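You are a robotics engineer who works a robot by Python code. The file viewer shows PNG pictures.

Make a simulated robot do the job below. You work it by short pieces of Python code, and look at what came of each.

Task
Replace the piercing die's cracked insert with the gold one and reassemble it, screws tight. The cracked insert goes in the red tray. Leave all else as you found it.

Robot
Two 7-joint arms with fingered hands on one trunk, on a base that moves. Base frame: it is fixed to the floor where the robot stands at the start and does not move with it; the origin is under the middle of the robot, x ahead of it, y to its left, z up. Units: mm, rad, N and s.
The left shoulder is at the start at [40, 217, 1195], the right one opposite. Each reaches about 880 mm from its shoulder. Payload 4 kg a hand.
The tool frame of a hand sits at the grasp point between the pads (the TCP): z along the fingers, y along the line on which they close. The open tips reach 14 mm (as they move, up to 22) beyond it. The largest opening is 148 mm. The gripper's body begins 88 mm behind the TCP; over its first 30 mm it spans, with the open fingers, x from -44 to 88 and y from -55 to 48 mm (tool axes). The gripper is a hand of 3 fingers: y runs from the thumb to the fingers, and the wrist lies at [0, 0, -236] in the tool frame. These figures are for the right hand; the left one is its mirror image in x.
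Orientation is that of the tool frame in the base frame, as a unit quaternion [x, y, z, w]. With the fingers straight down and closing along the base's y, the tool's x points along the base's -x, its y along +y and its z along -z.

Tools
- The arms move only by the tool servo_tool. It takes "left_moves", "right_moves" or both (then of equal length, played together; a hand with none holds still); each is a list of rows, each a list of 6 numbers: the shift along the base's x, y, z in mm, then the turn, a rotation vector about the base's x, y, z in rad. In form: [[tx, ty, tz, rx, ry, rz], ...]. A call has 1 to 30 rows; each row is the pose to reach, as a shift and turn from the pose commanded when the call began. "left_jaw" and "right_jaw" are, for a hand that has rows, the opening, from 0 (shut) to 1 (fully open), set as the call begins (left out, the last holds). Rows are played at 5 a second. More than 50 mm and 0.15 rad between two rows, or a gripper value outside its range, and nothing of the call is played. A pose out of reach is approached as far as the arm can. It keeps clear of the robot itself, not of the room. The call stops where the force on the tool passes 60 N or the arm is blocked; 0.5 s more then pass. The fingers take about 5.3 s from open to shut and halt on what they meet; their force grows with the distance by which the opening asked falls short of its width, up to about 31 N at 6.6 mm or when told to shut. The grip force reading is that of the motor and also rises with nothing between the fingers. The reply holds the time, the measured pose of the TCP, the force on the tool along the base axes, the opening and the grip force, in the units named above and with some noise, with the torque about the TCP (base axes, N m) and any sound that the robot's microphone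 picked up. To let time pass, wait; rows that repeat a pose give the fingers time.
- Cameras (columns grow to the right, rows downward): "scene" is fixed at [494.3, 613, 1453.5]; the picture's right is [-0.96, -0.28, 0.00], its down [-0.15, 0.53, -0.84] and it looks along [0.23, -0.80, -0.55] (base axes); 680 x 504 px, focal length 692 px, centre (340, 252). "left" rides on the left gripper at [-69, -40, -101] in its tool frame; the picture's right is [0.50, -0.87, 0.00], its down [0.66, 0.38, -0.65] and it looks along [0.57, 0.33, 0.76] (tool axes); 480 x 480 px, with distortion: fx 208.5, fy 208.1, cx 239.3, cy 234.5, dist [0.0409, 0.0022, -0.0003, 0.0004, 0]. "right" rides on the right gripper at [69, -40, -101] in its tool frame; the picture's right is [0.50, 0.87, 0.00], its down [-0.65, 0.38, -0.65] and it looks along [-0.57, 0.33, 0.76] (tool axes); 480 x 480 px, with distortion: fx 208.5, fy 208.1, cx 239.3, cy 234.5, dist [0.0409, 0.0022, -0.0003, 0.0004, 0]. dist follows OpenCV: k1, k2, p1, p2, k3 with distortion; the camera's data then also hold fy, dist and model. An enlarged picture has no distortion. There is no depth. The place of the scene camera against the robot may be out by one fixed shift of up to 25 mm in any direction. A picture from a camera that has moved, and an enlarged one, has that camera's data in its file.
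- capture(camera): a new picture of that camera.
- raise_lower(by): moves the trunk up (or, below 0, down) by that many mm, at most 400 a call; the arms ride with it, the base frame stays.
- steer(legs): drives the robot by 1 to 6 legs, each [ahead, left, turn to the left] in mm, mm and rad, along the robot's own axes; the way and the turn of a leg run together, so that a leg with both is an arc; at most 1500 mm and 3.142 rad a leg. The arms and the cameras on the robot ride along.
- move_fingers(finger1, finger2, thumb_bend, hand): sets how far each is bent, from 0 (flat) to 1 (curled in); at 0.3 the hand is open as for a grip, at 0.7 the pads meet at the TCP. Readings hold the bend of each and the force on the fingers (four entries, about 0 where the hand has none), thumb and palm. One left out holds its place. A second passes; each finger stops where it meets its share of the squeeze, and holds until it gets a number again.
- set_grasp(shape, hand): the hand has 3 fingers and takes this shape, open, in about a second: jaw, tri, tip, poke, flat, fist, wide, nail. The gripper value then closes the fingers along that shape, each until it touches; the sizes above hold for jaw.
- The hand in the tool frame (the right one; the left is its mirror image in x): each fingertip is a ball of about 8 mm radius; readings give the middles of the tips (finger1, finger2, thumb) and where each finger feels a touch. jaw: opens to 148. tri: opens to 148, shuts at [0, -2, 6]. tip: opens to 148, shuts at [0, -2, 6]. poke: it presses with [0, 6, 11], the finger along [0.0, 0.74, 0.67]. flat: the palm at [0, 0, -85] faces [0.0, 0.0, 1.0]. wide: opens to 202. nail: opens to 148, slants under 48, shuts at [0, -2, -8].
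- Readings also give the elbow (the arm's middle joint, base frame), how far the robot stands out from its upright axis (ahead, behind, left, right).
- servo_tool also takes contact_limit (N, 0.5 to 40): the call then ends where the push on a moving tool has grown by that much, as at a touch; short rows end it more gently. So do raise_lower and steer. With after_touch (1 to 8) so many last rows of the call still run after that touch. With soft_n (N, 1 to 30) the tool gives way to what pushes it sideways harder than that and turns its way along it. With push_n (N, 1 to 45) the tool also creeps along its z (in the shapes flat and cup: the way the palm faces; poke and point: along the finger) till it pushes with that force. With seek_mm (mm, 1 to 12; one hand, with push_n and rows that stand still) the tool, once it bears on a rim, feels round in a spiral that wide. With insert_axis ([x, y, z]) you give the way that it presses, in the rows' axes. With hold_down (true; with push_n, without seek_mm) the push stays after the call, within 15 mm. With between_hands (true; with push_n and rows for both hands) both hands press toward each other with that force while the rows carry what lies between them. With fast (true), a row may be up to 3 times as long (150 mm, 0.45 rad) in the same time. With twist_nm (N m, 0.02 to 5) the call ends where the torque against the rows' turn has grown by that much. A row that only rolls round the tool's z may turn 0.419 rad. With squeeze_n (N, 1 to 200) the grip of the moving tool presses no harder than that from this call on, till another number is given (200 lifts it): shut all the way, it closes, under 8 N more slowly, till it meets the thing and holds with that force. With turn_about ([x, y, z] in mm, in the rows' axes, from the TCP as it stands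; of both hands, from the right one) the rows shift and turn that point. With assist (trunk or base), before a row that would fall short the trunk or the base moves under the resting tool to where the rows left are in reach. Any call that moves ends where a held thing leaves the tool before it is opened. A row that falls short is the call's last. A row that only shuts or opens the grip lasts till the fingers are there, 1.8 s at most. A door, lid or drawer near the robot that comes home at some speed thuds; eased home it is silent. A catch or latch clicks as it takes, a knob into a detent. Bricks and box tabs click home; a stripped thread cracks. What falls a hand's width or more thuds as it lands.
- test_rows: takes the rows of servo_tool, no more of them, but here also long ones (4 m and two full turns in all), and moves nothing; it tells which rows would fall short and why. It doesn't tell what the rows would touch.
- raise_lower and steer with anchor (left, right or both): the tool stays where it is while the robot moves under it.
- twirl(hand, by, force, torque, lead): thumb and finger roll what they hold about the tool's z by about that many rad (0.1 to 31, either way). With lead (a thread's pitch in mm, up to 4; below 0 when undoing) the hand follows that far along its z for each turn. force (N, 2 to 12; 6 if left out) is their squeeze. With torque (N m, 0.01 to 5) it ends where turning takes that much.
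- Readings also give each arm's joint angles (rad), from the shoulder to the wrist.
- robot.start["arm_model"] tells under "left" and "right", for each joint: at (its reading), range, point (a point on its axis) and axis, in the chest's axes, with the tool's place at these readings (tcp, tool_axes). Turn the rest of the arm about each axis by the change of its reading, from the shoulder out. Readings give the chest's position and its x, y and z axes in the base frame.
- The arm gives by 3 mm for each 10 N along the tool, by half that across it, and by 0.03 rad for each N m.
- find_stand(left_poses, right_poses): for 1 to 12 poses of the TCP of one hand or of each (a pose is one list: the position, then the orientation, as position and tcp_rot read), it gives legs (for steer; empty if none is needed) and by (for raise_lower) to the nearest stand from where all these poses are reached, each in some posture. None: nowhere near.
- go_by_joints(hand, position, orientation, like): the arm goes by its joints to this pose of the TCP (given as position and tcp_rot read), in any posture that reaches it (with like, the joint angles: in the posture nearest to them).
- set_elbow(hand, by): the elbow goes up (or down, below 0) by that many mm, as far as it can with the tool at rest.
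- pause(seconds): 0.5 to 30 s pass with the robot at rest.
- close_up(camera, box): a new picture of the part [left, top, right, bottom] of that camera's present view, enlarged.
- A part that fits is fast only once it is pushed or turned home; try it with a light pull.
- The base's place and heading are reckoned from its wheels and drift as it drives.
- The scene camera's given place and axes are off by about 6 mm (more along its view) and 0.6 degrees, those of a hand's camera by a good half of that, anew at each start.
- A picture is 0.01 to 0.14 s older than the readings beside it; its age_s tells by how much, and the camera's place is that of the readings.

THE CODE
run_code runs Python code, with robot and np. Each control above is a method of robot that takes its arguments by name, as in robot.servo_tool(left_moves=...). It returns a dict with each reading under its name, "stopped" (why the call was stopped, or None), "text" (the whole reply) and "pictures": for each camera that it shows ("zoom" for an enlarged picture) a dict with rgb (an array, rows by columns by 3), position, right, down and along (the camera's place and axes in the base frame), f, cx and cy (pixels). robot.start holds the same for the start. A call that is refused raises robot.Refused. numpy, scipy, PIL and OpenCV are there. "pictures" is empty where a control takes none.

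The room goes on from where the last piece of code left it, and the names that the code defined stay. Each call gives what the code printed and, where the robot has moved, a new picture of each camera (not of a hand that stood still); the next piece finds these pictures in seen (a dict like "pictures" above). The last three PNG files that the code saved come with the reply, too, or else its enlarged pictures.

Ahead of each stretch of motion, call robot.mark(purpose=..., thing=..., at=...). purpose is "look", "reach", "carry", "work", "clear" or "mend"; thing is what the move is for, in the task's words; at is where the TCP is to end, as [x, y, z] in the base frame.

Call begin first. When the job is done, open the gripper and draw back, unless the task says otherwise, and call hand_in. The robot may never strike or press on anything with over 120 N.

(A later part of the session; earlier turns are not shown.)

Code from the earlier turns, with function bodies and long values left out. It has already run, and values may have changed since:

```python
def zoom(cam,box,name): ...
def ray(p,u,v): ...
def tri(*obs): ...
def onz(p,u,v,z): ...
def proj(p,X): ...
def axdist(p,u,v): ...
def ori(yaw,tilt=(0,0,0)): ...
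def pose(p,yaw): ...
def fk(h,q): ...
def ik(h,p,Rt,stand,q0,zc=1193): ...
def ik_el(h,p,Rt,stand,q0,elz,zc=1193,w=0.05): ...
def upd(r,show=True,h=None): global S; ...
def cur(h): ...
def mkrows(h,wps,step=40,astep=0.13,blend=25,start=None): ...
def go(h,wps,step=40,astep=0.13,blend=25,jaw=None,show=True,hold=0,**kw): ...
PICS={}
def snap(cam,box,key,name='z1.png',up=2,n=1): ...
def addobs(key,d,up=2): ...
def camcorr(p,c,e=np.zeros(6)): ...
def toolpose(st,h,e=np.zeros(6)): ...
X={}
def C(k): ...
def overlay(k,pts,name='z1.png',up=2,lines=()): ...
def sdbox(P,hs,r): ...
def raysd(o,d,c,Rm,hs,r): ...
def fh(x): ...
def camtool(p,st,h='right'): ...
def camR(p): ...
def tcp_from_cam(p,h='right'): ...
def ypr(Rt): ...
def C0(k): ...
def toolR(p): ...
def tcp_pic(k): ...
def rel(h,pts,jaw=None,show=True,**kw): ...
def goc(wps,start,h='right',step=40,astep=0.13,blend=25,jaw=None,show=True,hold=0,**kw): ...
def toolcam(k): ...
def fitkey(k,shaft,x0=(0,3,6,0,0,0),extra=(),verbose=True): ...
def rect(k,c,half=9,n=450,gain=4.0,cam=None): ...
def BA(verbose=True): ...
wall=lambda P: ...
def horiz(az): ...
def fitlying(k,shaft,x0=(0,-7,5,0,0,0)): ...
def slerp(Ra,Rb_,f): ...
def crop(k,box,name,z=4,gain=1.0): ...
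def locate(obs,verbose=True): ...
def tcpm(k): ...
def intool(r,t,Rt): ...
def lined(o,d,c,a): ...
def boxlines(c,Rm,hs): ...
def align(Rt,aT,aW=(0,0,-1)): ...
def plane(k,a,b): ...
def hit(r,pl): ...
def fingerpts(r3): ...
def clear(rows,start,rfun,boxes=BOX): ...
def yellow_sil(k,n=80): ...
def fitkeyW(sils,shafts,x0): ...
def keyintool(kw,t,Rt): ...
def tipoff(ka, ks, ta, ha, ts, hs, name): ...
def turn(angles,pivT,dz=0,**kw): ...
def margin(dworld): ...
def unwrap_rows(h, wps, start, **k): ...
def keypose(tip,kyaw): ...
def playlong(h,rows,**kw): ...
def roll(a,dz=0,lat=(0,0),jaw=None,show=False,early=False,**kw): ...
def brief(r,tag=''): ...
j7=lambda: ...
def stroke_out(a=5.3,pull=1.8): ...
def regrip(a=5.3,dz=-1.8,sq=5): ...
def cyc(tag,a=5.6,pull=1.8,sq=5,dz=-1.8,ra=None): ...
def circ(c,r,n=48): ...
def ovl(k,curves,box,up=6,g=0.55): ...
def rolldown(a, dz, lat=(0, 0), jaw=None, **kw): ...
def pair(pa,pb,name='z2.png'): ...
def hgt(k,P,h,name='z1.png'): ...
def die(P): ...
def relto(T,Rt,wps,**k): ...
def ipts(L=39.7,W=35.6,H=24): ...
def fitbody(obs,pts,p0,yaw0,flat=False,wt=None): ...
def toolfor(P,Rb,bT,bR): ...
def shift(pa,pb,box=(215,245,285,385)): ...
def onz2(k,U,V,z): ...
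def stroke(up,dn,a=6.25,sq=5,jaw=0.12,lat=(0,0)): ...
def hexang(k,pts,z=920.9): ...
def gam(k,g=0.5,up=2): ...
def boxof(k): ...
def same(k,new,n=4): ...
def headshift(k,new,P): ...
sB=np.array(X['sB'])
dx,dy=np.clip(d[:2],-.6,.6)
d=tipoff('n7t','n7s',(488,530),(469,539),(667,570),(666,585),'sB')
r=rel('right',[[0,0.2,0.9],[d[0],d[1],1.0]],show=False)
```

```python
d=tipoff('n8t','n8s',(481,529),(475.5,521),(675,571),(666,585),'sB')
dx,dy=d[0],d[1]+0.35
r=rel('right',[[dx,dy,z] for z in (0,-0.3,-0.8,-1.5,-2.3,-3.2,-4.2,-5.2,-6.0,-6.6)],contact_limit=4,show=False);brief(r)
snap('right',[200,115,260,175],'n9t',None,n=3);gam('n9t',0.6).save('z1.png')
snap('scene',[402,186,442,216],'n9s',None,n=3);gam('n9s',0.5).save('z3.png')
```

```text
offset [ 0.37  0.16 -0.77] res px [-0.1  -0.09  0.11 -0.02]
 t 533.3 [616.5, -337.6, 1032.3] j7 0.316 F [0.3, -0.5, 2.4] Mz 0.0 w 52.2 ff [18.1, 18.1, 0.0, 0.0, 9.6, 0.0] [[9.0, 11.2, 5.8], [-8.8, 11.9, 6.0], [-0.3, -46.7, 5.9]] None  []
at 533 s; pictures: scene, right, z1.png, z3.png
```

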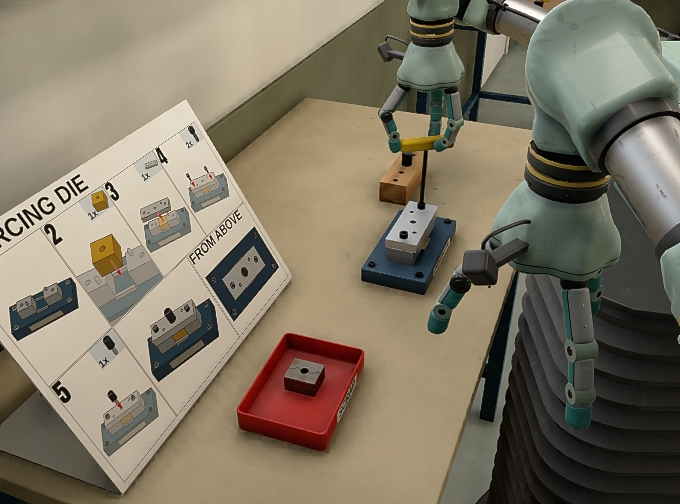

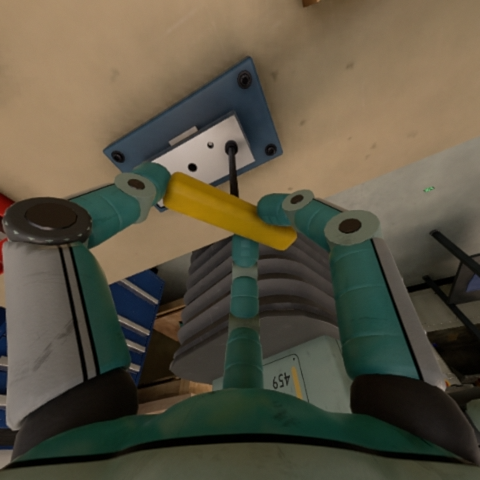

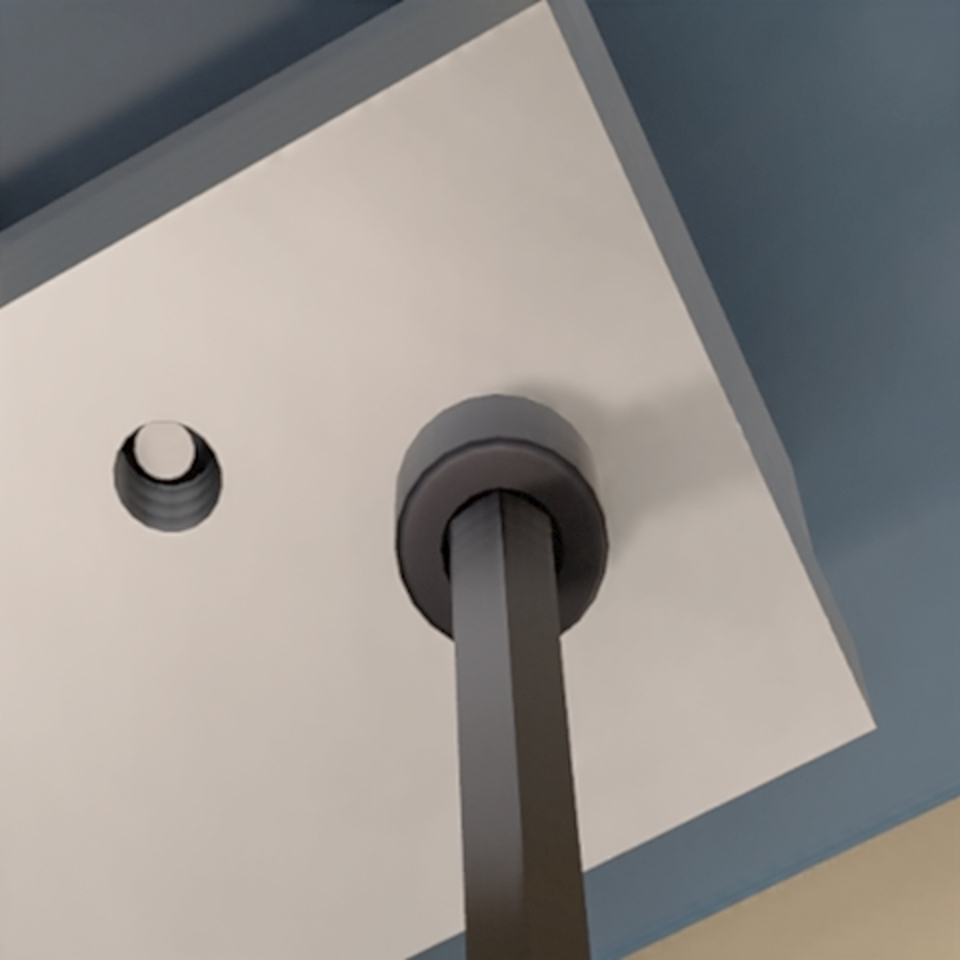

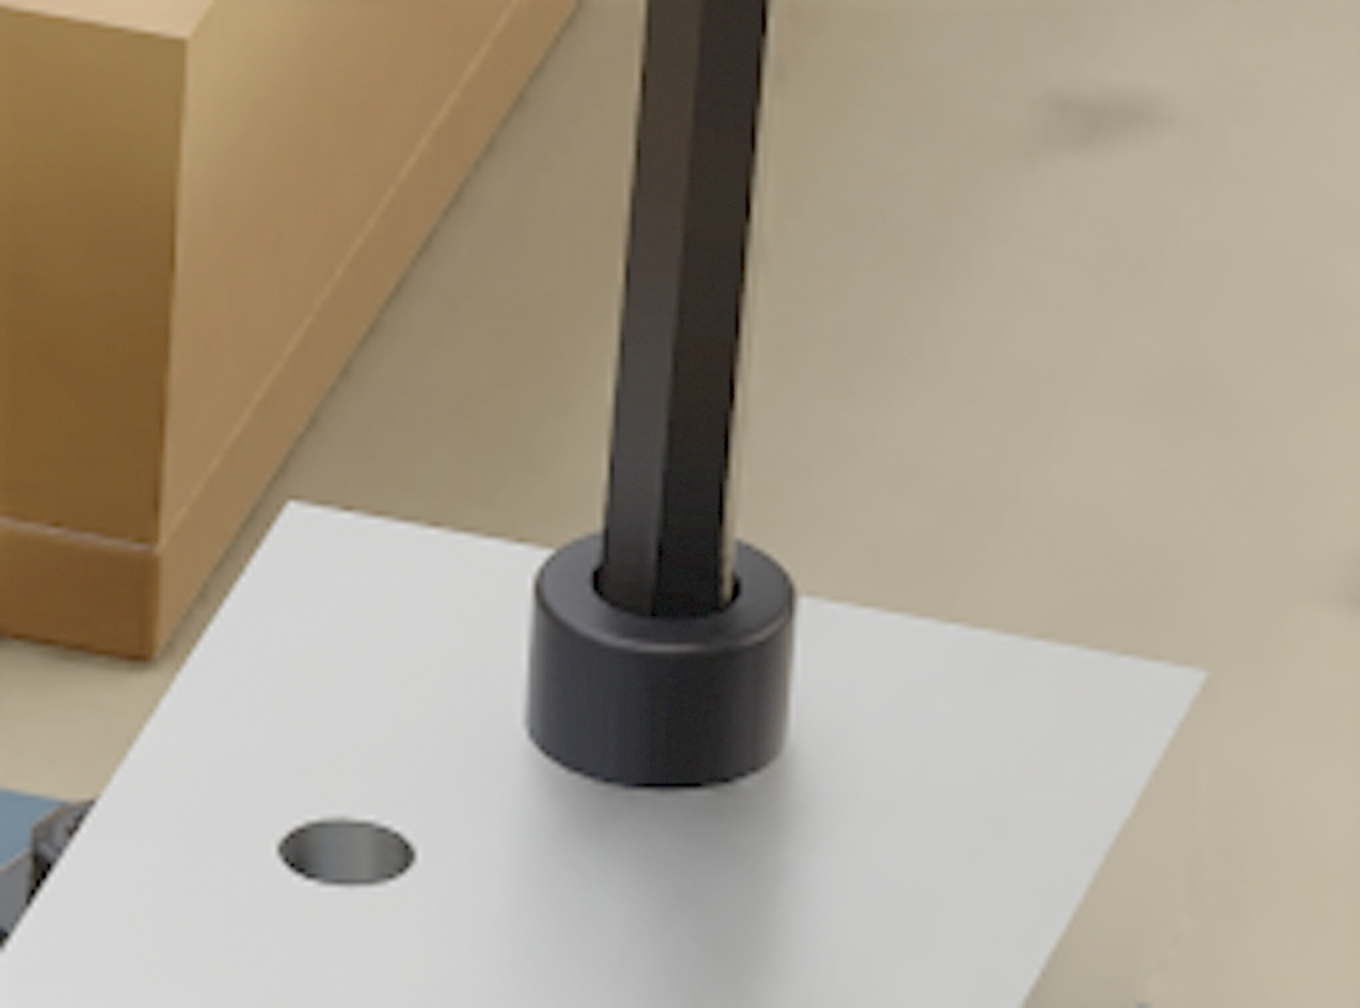

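```python
robot.mark(purpose='work',thing='first screw: tighten with the hex key',at=[617,-336,1032])
pivT=np.array([0.9,-3.9,5.5])
snap('right',[140,140,300,260],'o0b',None,n=2)
ang=-np.cumsum([0.04]+[0.08]*5+[0.05]*18)
r=turn(ang,pivT,dz=-0.15,twist_nm=0.25)
snap('right',[140,110,300,270],'o1t',None,n=2);gam('o1t',0.7).save('z1.png')
snap('scene',[402,186,442,216],'o1s',None,n=3);gam('o1s',0.5).save('z3.png')
print(shift(PICS['n9s'],PICS['o1s'],(255,335,405,405)))
```

```text
t 538.6 stopped: None
  right [618.6, -333.1, 1031.8] ypr [41.6   1.85  1.63] F [0.6, -0.3, 3.2] M [0.0, 0.0, 0.07] w 52.1 gf 17.6
    tips [[15.6, 11.7, 4.7], [-12.8, 12.4, 5.5], [-0.5, -50.6, 5.9]] bend [0.64, 0.65, 0.46] ff [18.3, 17.7, 0.1, 0.0, 10.2, 0.0] q [1.614, 0.862, -1.077, 2.215, -2.176, 2.508, 1.569]
    {'right_touch': [[10.1, 12.8, 5.9], [-8.6, 11.9, 5.9], [-0.5, -45.8, 6.0]], "right joints allow a turn about the tool's z of": [1.571, -4.712]}
(array([-0.02,  0.97], dtype=float32), 0.999)
at 539 s; pictures: scene, right, z1.png, z3.png
```

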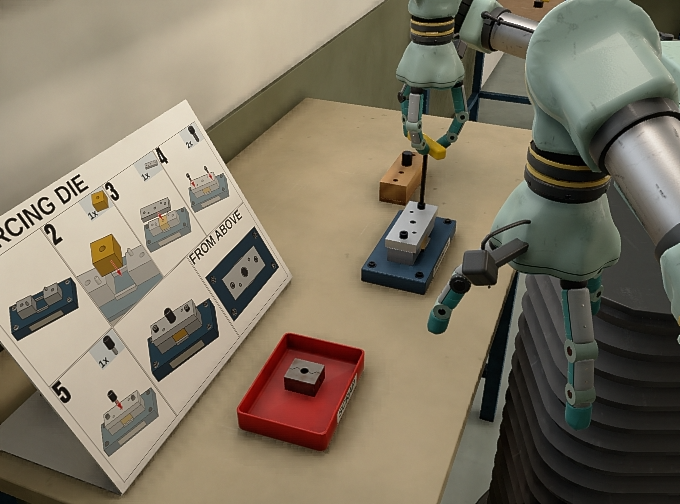

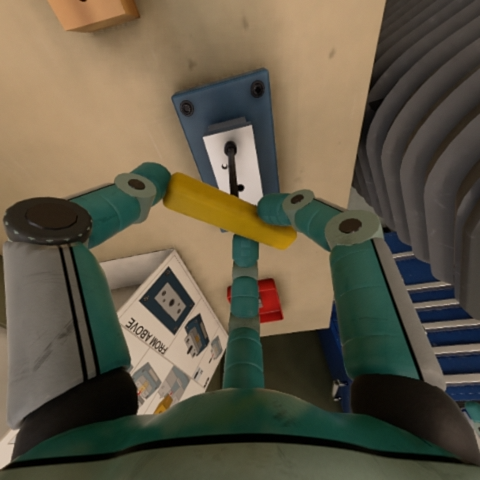

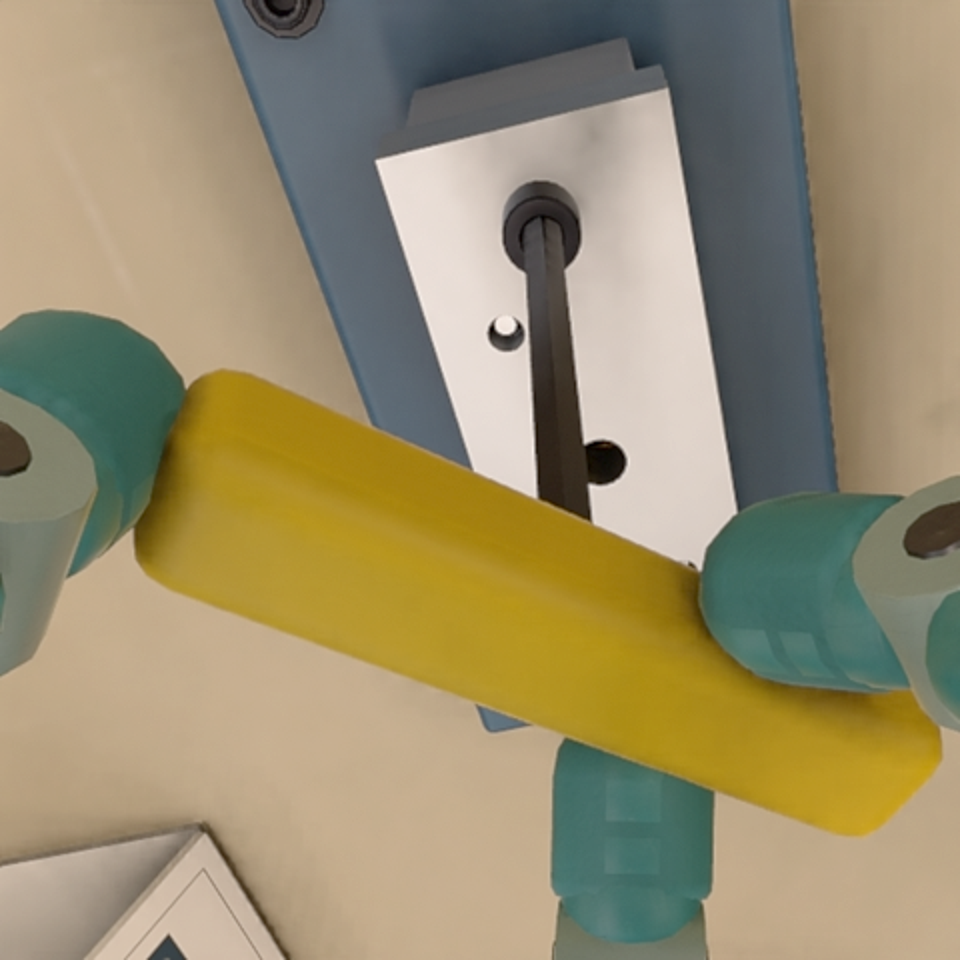

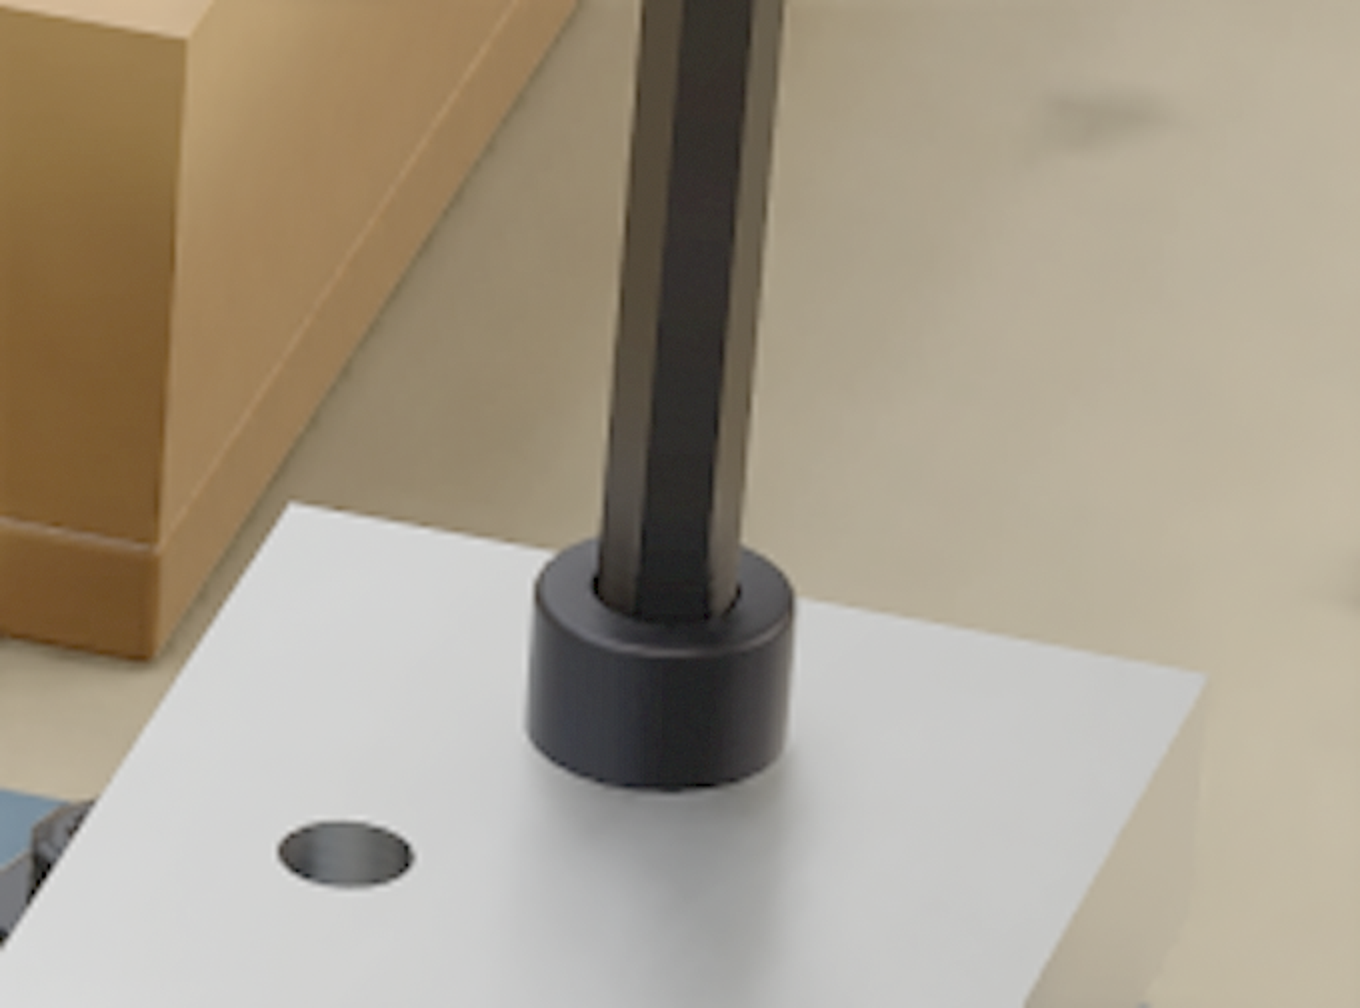

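```python
print('head top',shift(PICS['n9s'],PICS['o1s'],(275,315,390,340)),'plate',shift(PICS['n9s'],PICS['o1s'],(130,400,220,455)))
ang=-np.cumsum([0.03]+[0.045]*8)
r=turn(ang,pivT,dz=-0.05,twist_nm=0.2)
snap('right',[140,110,300,270],'o2t',None,n=2);gam('o2t',0.7).save('z1.png')
snap('scene',[402,186,442,216],'o2s',None,n=3);gam('o2s',0.5).save('z3.png')
print('head top',shift(PICS['n9s'],PICS['o2s'],(275,315,390,340)),'plate',shift(PICS['n9s'],PICS['o2s'],(130,400,220,455)))
print(r['text'][-400:])
```

```text
head top (array([-0.45,  2.33], dtype=float32), 0.934) plate (array([-0.29,  0.88], dtype=float32), 0.986)
t 540.8 stopped: None
  right [620.0, -334.2, 1031.6] ypr [19.56  1.35  2.44] F [1.7, -0.7, 3.6] M [0.04, 0.01, 0.16] w 51.8 gf 17.9
    tips [[15.6, 11.7, 4.7], [-12.1, 11.6, 5.4], [-0.5, -50.6, 5.9]] bend [0.64, 0.65, 0.46] ff [19.0, 16.8, 0.0, 0.1, 9.2, 0.1] q [1.6, 0.867, -1.058, 2.22, -2.187, 2.508, 1.948]
    {'right_touch': [[10.1, 11.4, 6.4], [-7.9, 11.7, 6.8], [0.1, -45.8, 6.2]], "right joints allow a turn about the tool's z of": [1.222, -5.061]}
head top (array([-0.45,  2.57], dtype=float32), 0.967) plate (array([-0.58,  1.08], dtype=float32), 0.995)
 -1.058, 2.22, -2.187, 2.508, 1.948]
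right_elbow: [628.5, -598.7, 1151.6]
right joints allow a turn about the tool's z of: [1.222, -5.061]
trunk travel left (down, up): [-297.0, 208.0]
robot x, y, heading: [213.8, -218.3, 0.273]
stands out: [418.0, 276.0, 594.0, 553.0]
chest position: [216.9, -215.2, 1126.6]
chest axes: [[0.9632, 0.2686, -0.0035], [-0.2686, 0.9632, -0.0002], [0.0033, 0.0012, 1.0]]
at 541 s; pictures: scene, right, z1.png, z3.png
```

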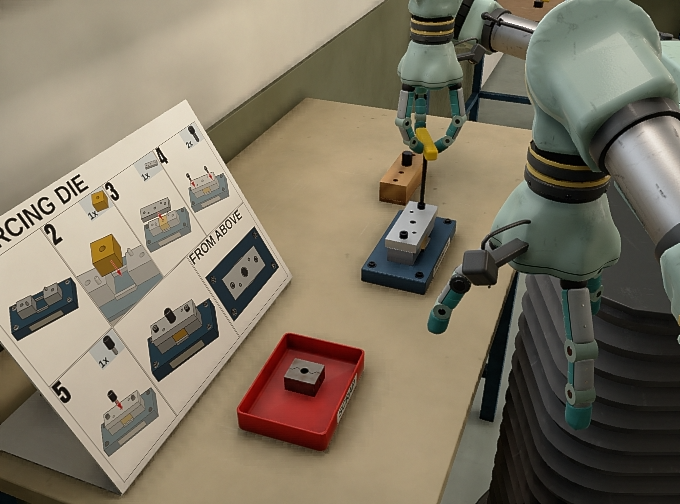

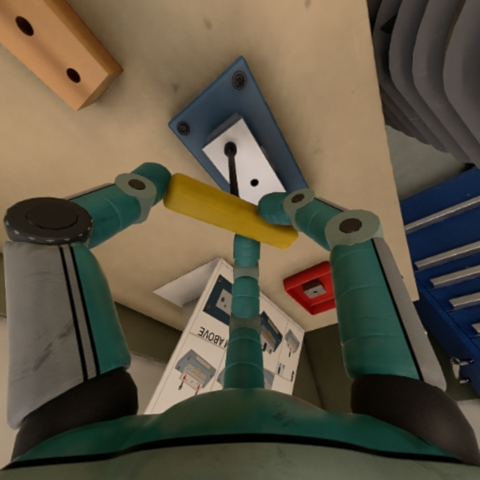

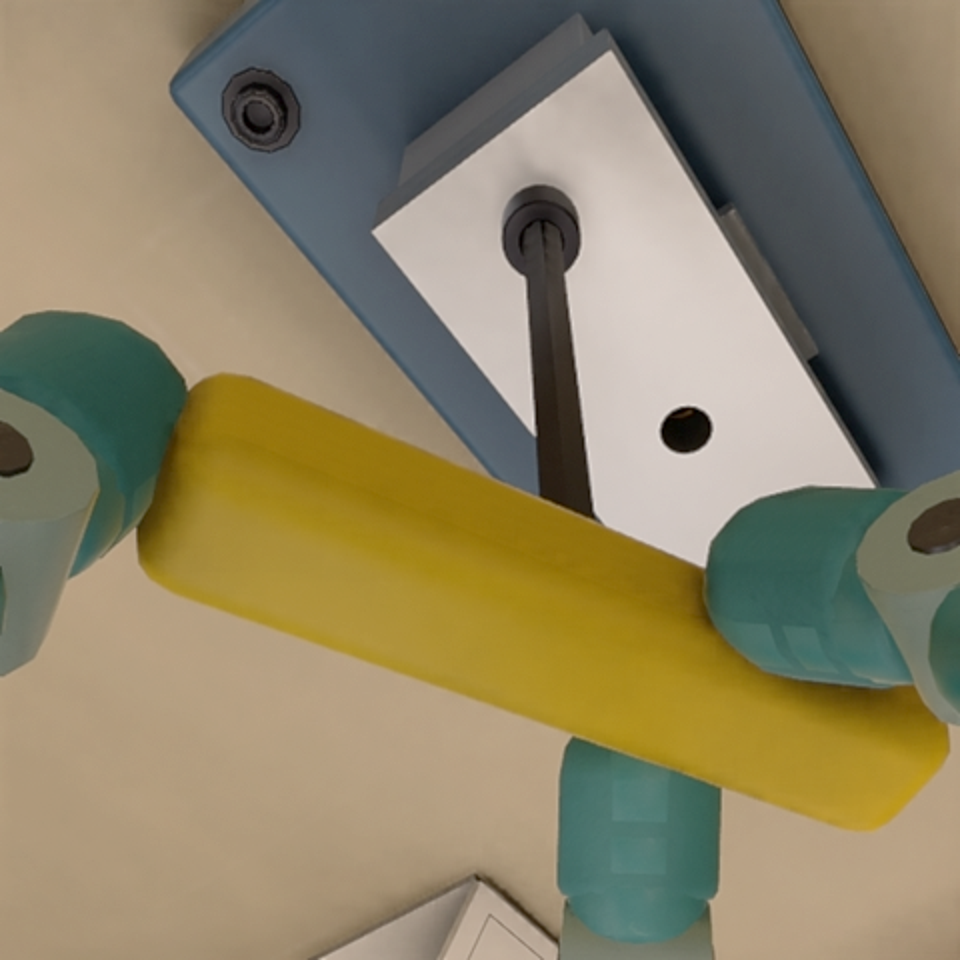

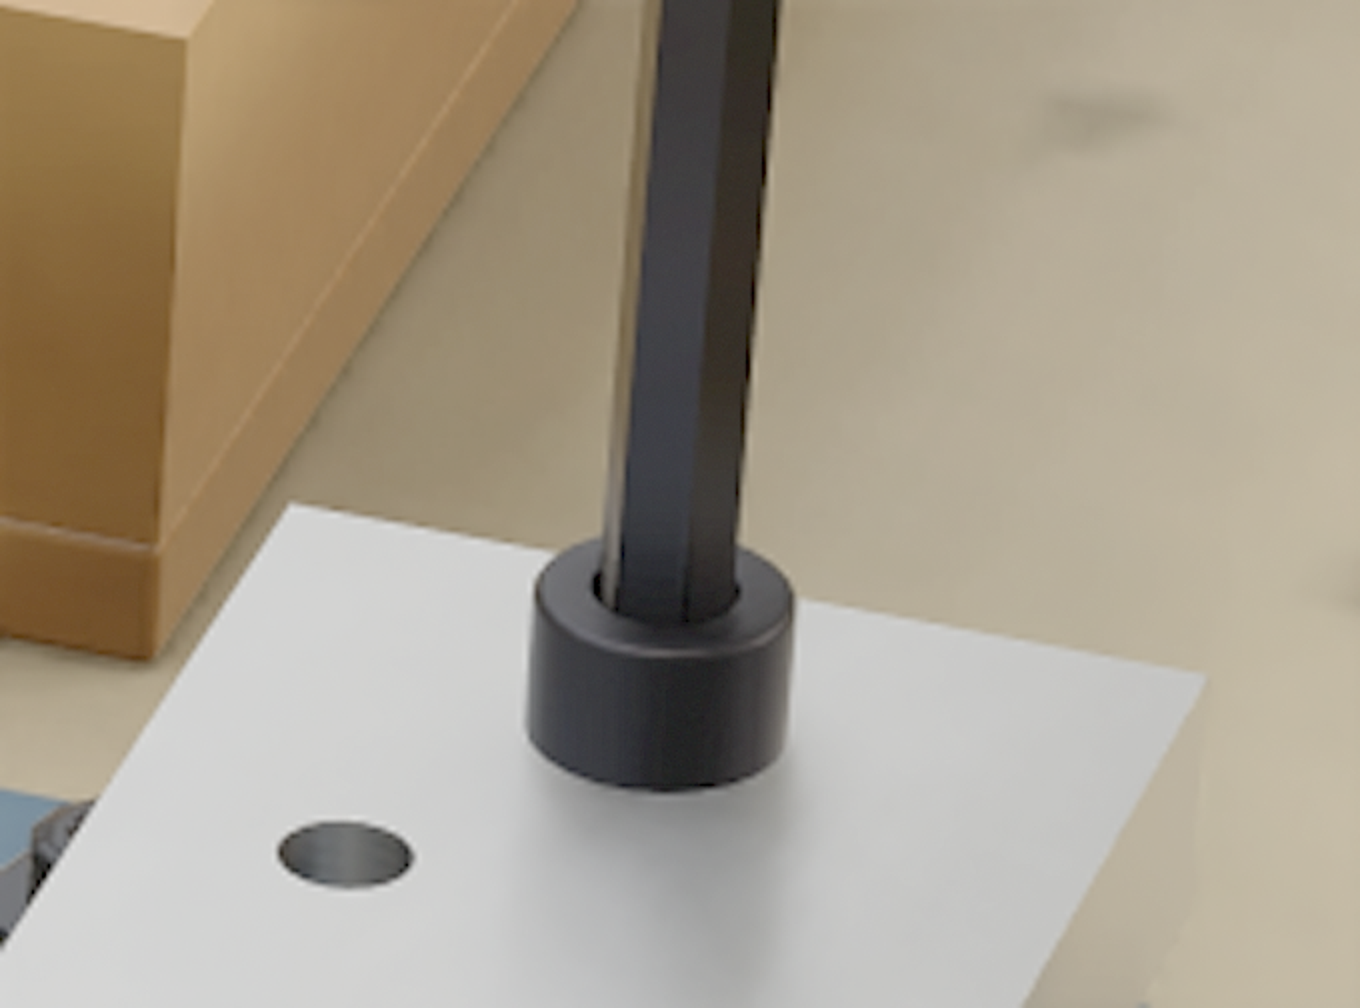

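```python
ang=-np.cumsum([0.025]+[0.035]*12)
r=turn(ang,pivT,dz=-0.0,twist_nm=0.22)
snap('right',[140,110,300,270],'o3t',None,n=2);gam('o3t',0.7).save('z1.png')
snap('scene',[402,186,442,216],'o3s',None,n=3);gam('o3s',0.5).save('z3.png')
print('head top',shift(PICS['n9s'],PICS['o3s'],(275,315,390,340)),'plate',shift(PICS['n9s'],PICS['o3s'],(130,400,220,455)))
print(r['text'][-300:])
```

```text
t 545.2 stopped: None
  right [621.7, -334.1, 1031.1] ypr [-5.62  0.23  2.42] F [2.3, -1.4, 3.6] M [-0.04, 0.0, 0.43] w 52.8 gf 18.0
    tips [[16.0, 10.9, 5.5], [-11.4, 12.5, 4.8], [-0.5, -50.6, 5.9]] bend [0.64, 0.66, 0.46] ff [20.2, 16.1, 0.0, 0.1, 10.7, 0.1] q [1.571, 0.86, -1.019, 2.231, -2.241, 2.553, 2.363]
    {'right_touch': [[11.6, 12.0, 6.2], [-6.2, 12.0, 4.9], [0.2, -45.3, 6.1]], "right joints allow a turn about the tool's z of": [0.873, -5.585]}
head top (array([-0.4,  3. ], dtype=float32), 0.957) plate (array([-0.74,  1.24], dtype=float32), 0.986)
about the tool's z of: [0.873, -5.585]
trunk travel left (down, up): [-297.0, 208.0]
robot x, y, heading: [213.8, -218.3, 0.273]
stands out: [421.0, 276.0, 594.0, 552.0]
chest position: [216.9, -215.1, 1127.7]
chest axes: [[0.9632, 0.2686, -0.0035], [-0.2686, 0.9632, -0.0001], [0.0034, 0.0011, 1.0]]
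at 545 s; pictures: scene, right, z1.png, z3.png
```

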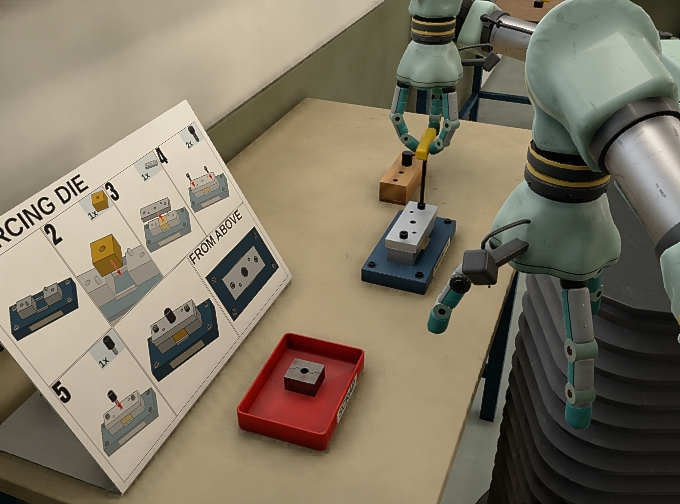

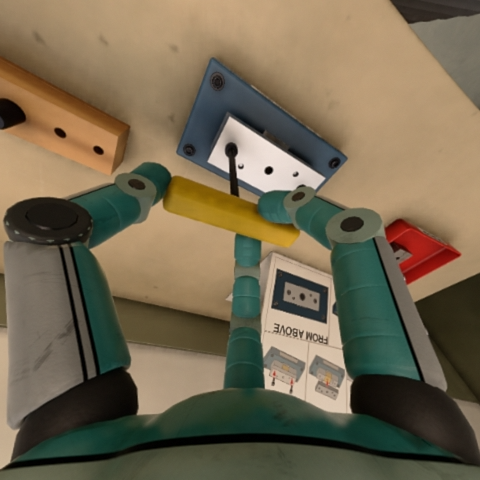

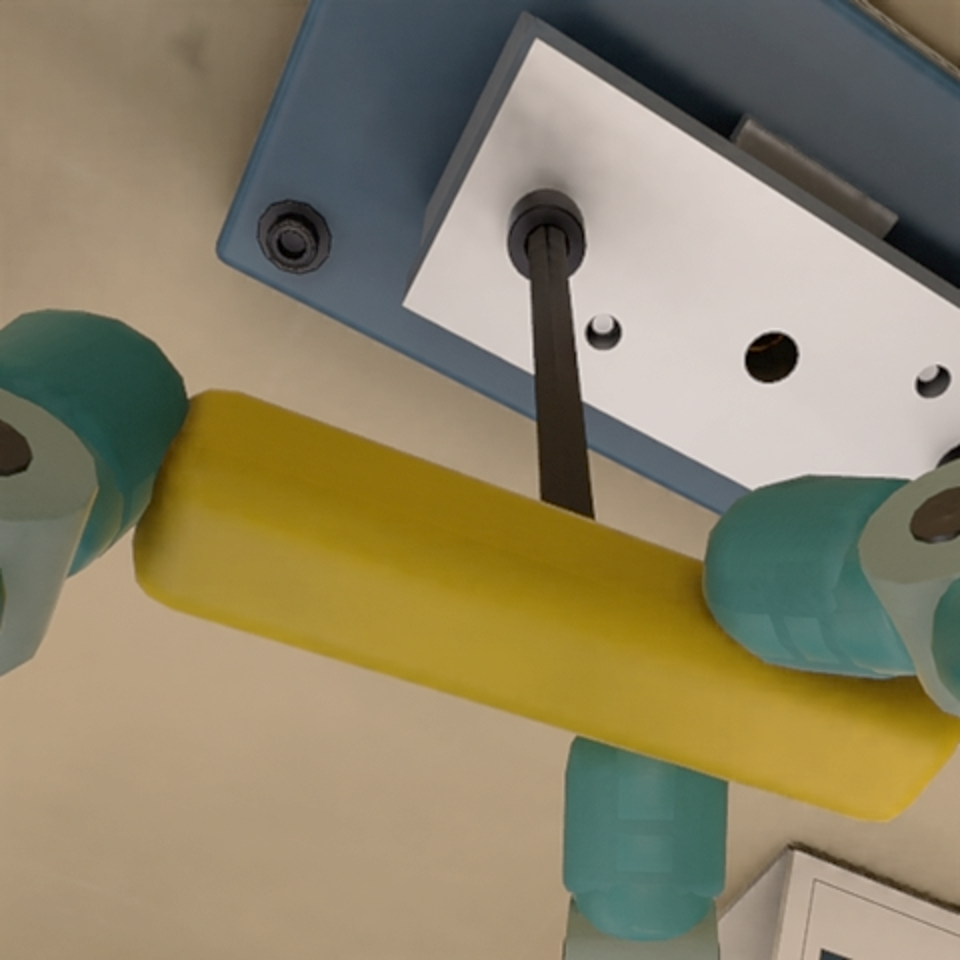

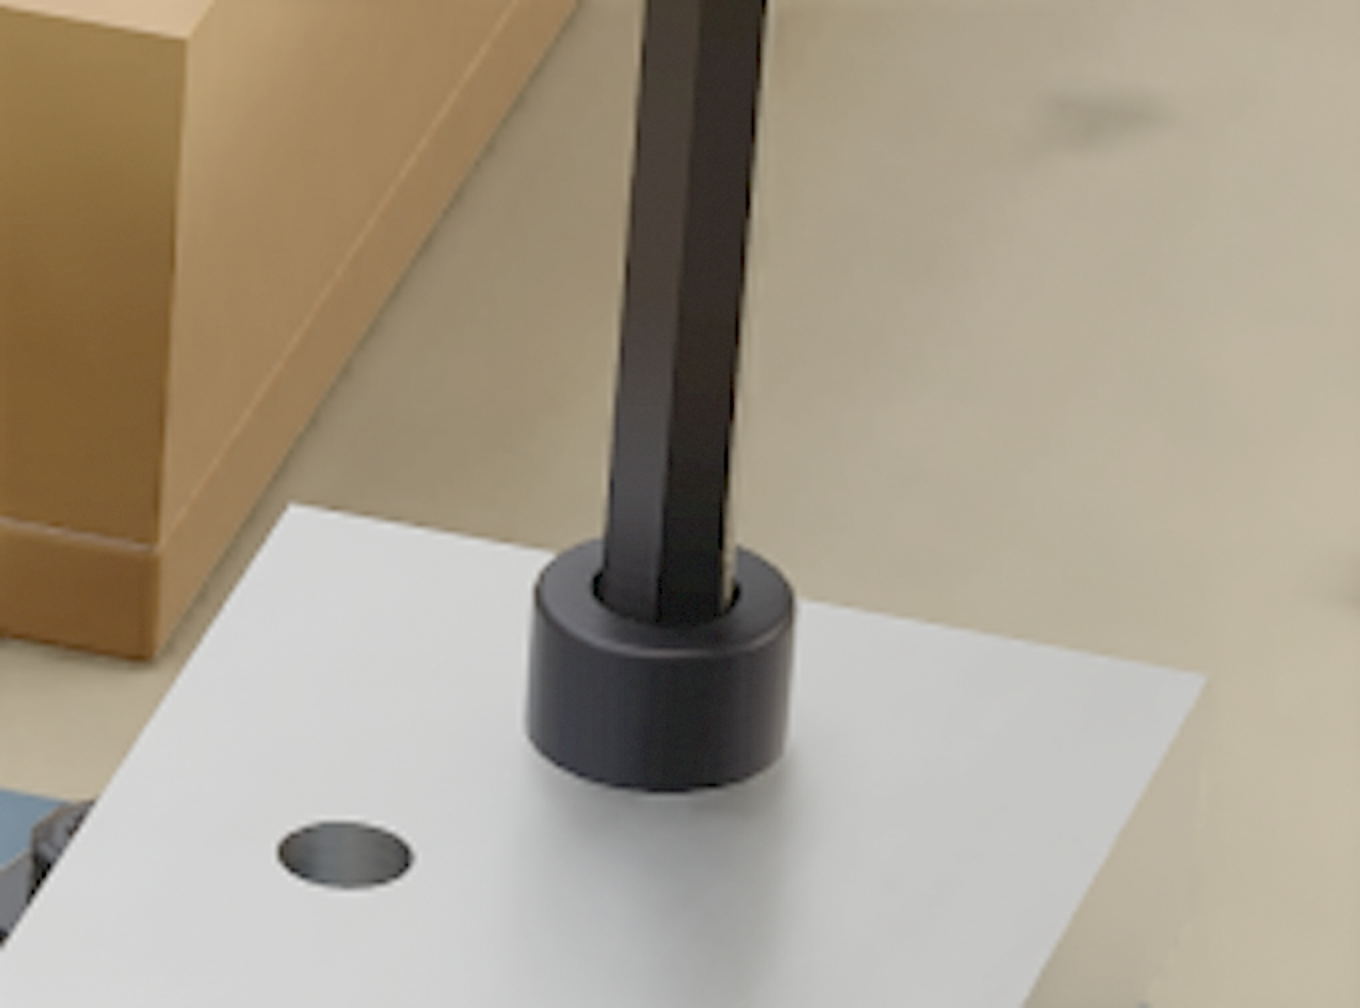

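```python
def prof(k,xs,y0,y1):
    return ((PICS[k]['rgb'][y0:y1,xs[0]:xs[1]].astype(float).mean(2)/255)**.5)
from scipy.ndimage import shift as ndshift
def vshift(k0,k1,xs,y0,y1):
    A=prof(k0,xs,y0-8,y1+8);B=prof(k1,xs,y0-8,y1+8);best=[]
    for s in np.arange(-1,6,0.05):
        a=ndshift(A,(s,0),order=3,mode='nearest')[8:-8].ravel();b=B[8:-8].ravel();best.append((np.corrcoef(a,b)[0,1],s))
    c,s=max(best);return round(s,2),round(c,4)
dz=(proj(C('n9s'),sB+[0,0,1])-proj(C('n9s'),sB));print('px/mm',dz)
for k in ['o1s','o2s','o3s']:
    print(k,'rimL',vshift('n9s',k,(280,305),308,330),'rimC',vshift('n9s',k,(315,350),317,335),'rimR',vshift('n9s',k,(355,385),312,332),'backR',vshift('n9s',k,(376,392),270,295),'backL',vshift('n9s',k,(284,296),264,280))
snap('right',[216,134,246,164],'o3z',None,n=4);gam('o3z',0.5).save('z1.png')
```

```text
px/mm [ 0.63 -8.73]
o1s rimL (np.float64(2.2), np.float64(0.995)) rimC (np.float64(2.35), np.float64(0.968)) rimR (np.float64(2.45), np.float64(0.9507)) backR (np.float64(2.25), np.float64(0.9978)) backL (np.float64(2.15), np.float64(0.9931))
o2s rimL (np.float64(2.6), np.float64(0.9958)) rimC (np.float64(2.55), np.float64(0.9802)) rimR (np.float64(2.65), np.float64(0.9759)) backR (np.float64(2.65), np.float64(0.9993)) backL (np.float64(2.5), np.float64(0.9975))
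o3s rimL (np.float64(3.1), np.float64(0.9949)) rimC (np.float64(2.75), np.float64(0.9706)) rimR (np.float64(3.15), np.float64(0.9413)) backR (np.float64(3.0), np.float64(0.998)) backL (np.float64(2.75), np.float64(0.9963))
at 545 s; pictures: z1.png
```

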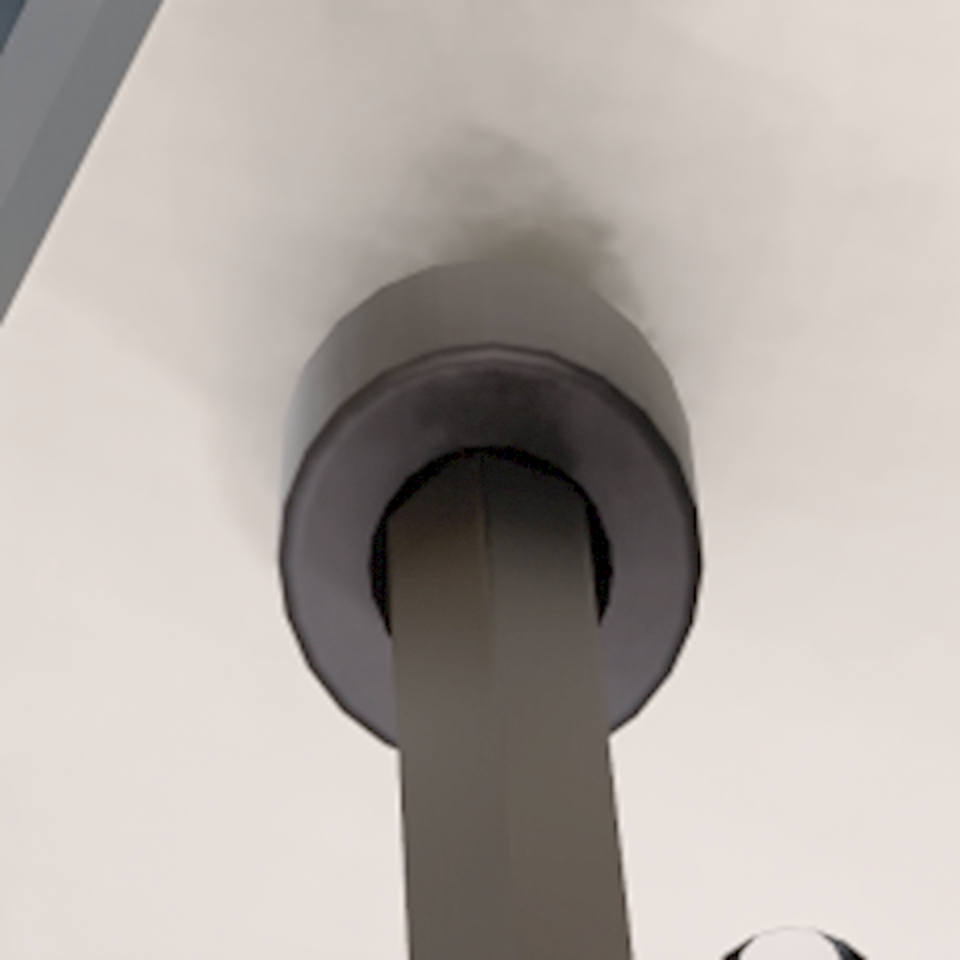

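```python
robot.mark(purpose='carry',thing='hex key: from the first screw into the second',at=[628,-248,1032])
r=turn([0.04,0.085,0.11],pivT,dz=0.6)
snap('right',[140,110,300,270],'o4t',None,n=2);gam('o4t',0.7).save('z1.png')
snap('scene',[402,186,442,216],'o4s',None,n=3);gam('o4s',0.5).save('z3.png')
k='o4s';print(k,'rimL',vshift('n9s',k,(280,305),308,330),'backR',vshift('n9s',k,(376,392),270,295),'backL',vshift('n9s',k,(284,296),264,280))
```

```text
t 546.2 stopped: None
  right [620.1, -333.7, 1031.3] ypr [-0.01  0.57  2.41] F [-1.0, -0.4, 3.5] M [-0.02, 0.0, 0.0] w 52.4 gf 18.1
    tips [[15.4, 11.8, 5.6], [-12.5, 13.4, 7.1], [-0.5, -50.6, 5.9]] bend [0.64, 0.65, 0.47] ff [17.1, 17.6, 0.0, 0.0, 8.9, 0.0] q [1.581, 0.866, -1.033, 2.231, -2.22, 2.531, 2.278]
    {'right_touch': [[9.4, 11.8, 6.4], [-8.7, 12.0, 5.9], [-0.1, -46.4, 6.0]], "right joints allow a turn about the tool's z of": [0.873, -5.411]}
o4s rimL (np.float64(3.0), np.float64(0.9953)) backR (np.float64(3.0), np.float64(0.998)) backL (np.float64(2.75), np.float64(0.9961))
at 546 s; pictures: scene, right, z1.png, z3.png
```

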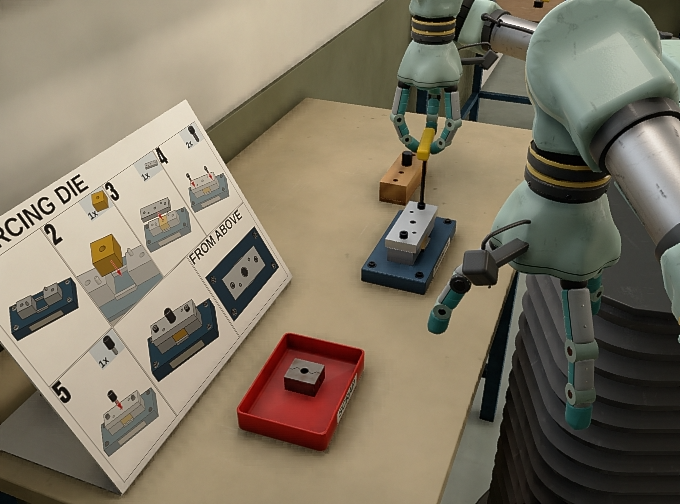

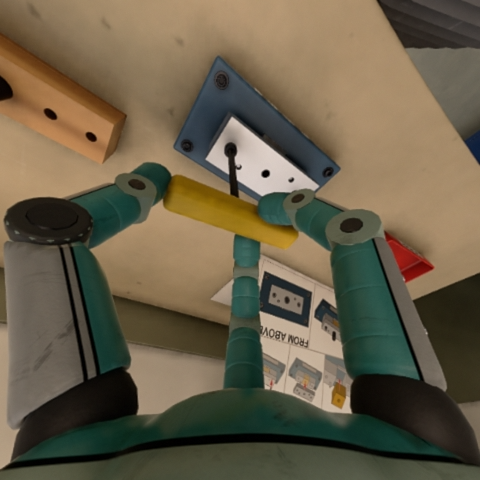

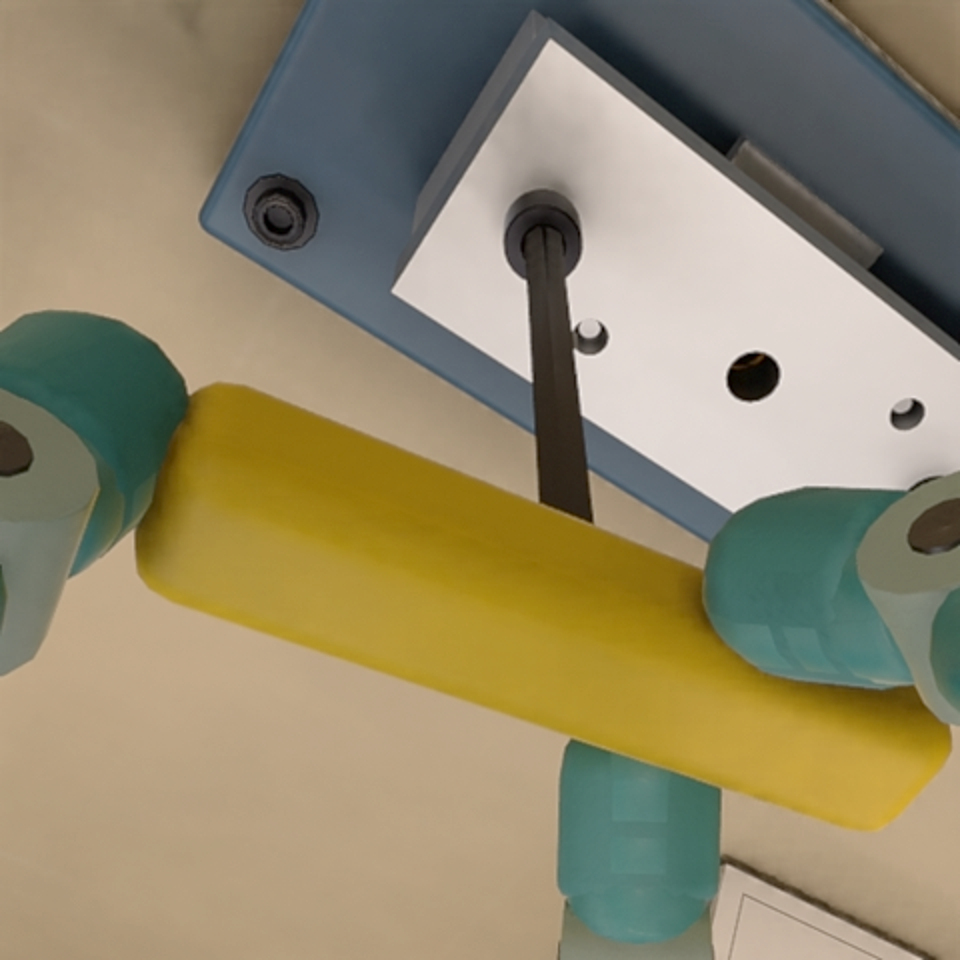

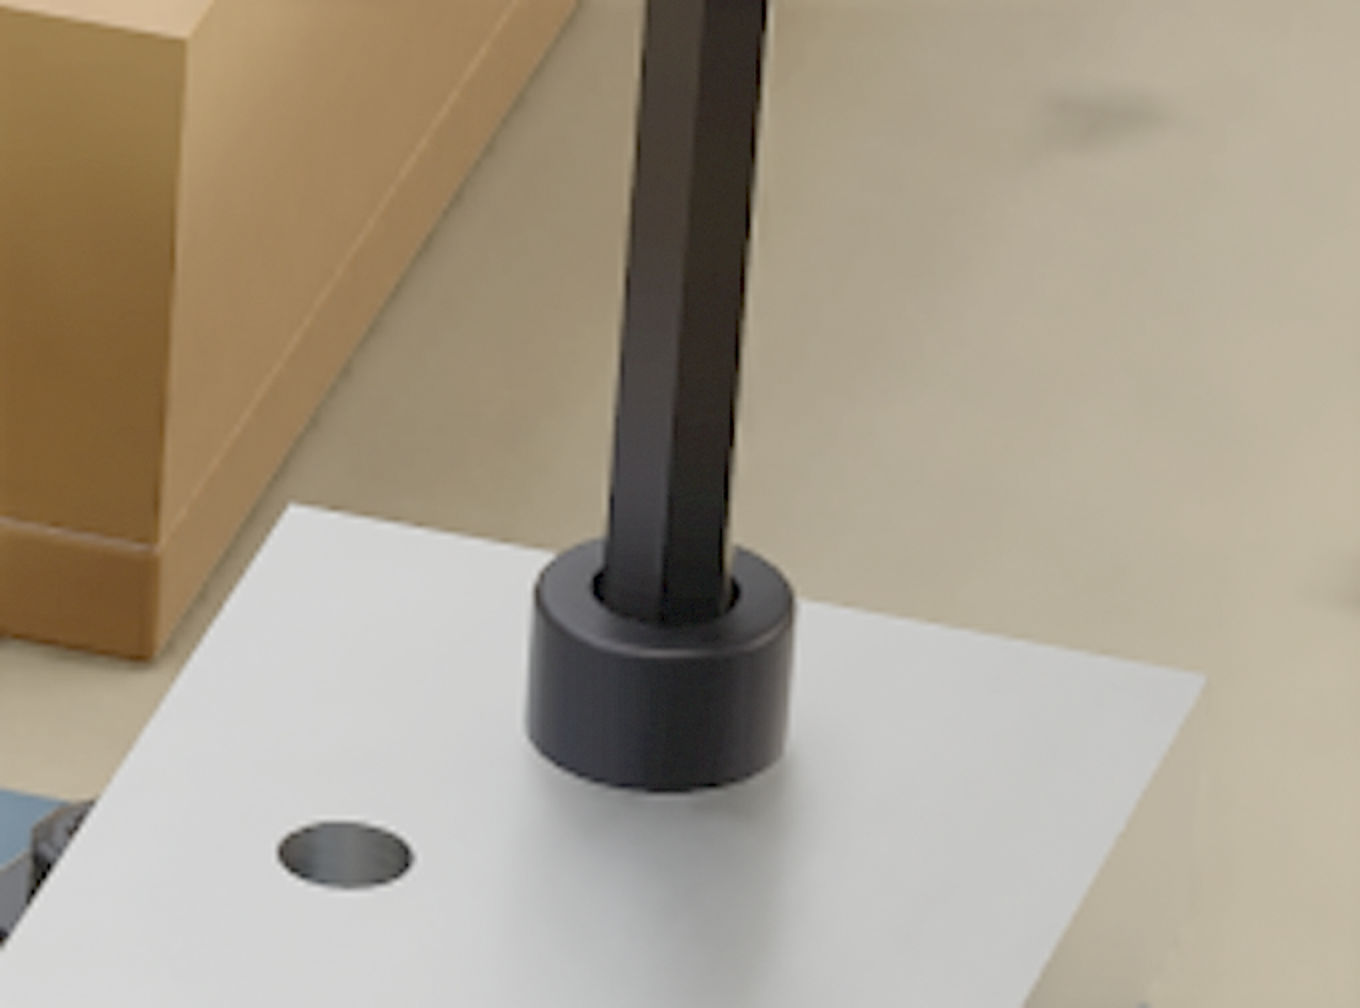

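```python
def near(k,pts,names):
    out={}
    for q in pts:
        n=min(names,key=lambda n:np.linalg.norm(proj(C(k),X[n])*2-q));out[n]=q
    print(out);return out
T,Rt=locate({'o4t':near('o4t',[(549,40),(392,290),(590,336),(753,376),(907,414)],['p_nl','p_nr','p_fl','p_fr','ph','dA','dB'])})
print(T,ypr(Rt))
kw=fitkeyW(['o4t'],{'o4t':[(543,244),(565,505)],'o4s':[(707,4),(667,590)]},[620,-338,1026,-87,0,0]);cT,aT,RkT=keyintool(kw,T,Rt)
print(cT,aT,cT+109.5*aT)
tipT=cT+108.8*aT
snap('scene',[394,226,414,241],'hA2',None,n=3);print(shift(PICS['hA1'],PICS['hA2'],(280,205,400,275)))
```

```text
{'p_fr': (549, 40), 'p_fl': (392, 290), 'dB': (590, 336), 'ph': (753, 376), 'dA': (907, 414)}
loc e [-2.63 -0.15  0.93 -0.01  0.01 -0.07] max res 2.2
[ 619.44 -333.68 1032.57] [-0.05  0.48  2.47]
key [ 619.12 -336.5  1026.28  -86.89   -0.25   -1.01] rms 0.12
[ 0.27 -3.09  6.16] [-0.01 -0.06  1.  ] [ -1.12  -9.74 115.44]
(array([-0.12,  0.  ], dtype=float32), 0.998)
at 546 s; pictures: 1090_zoom.png, 1091_zoom.png, 1092_zoom.png
```

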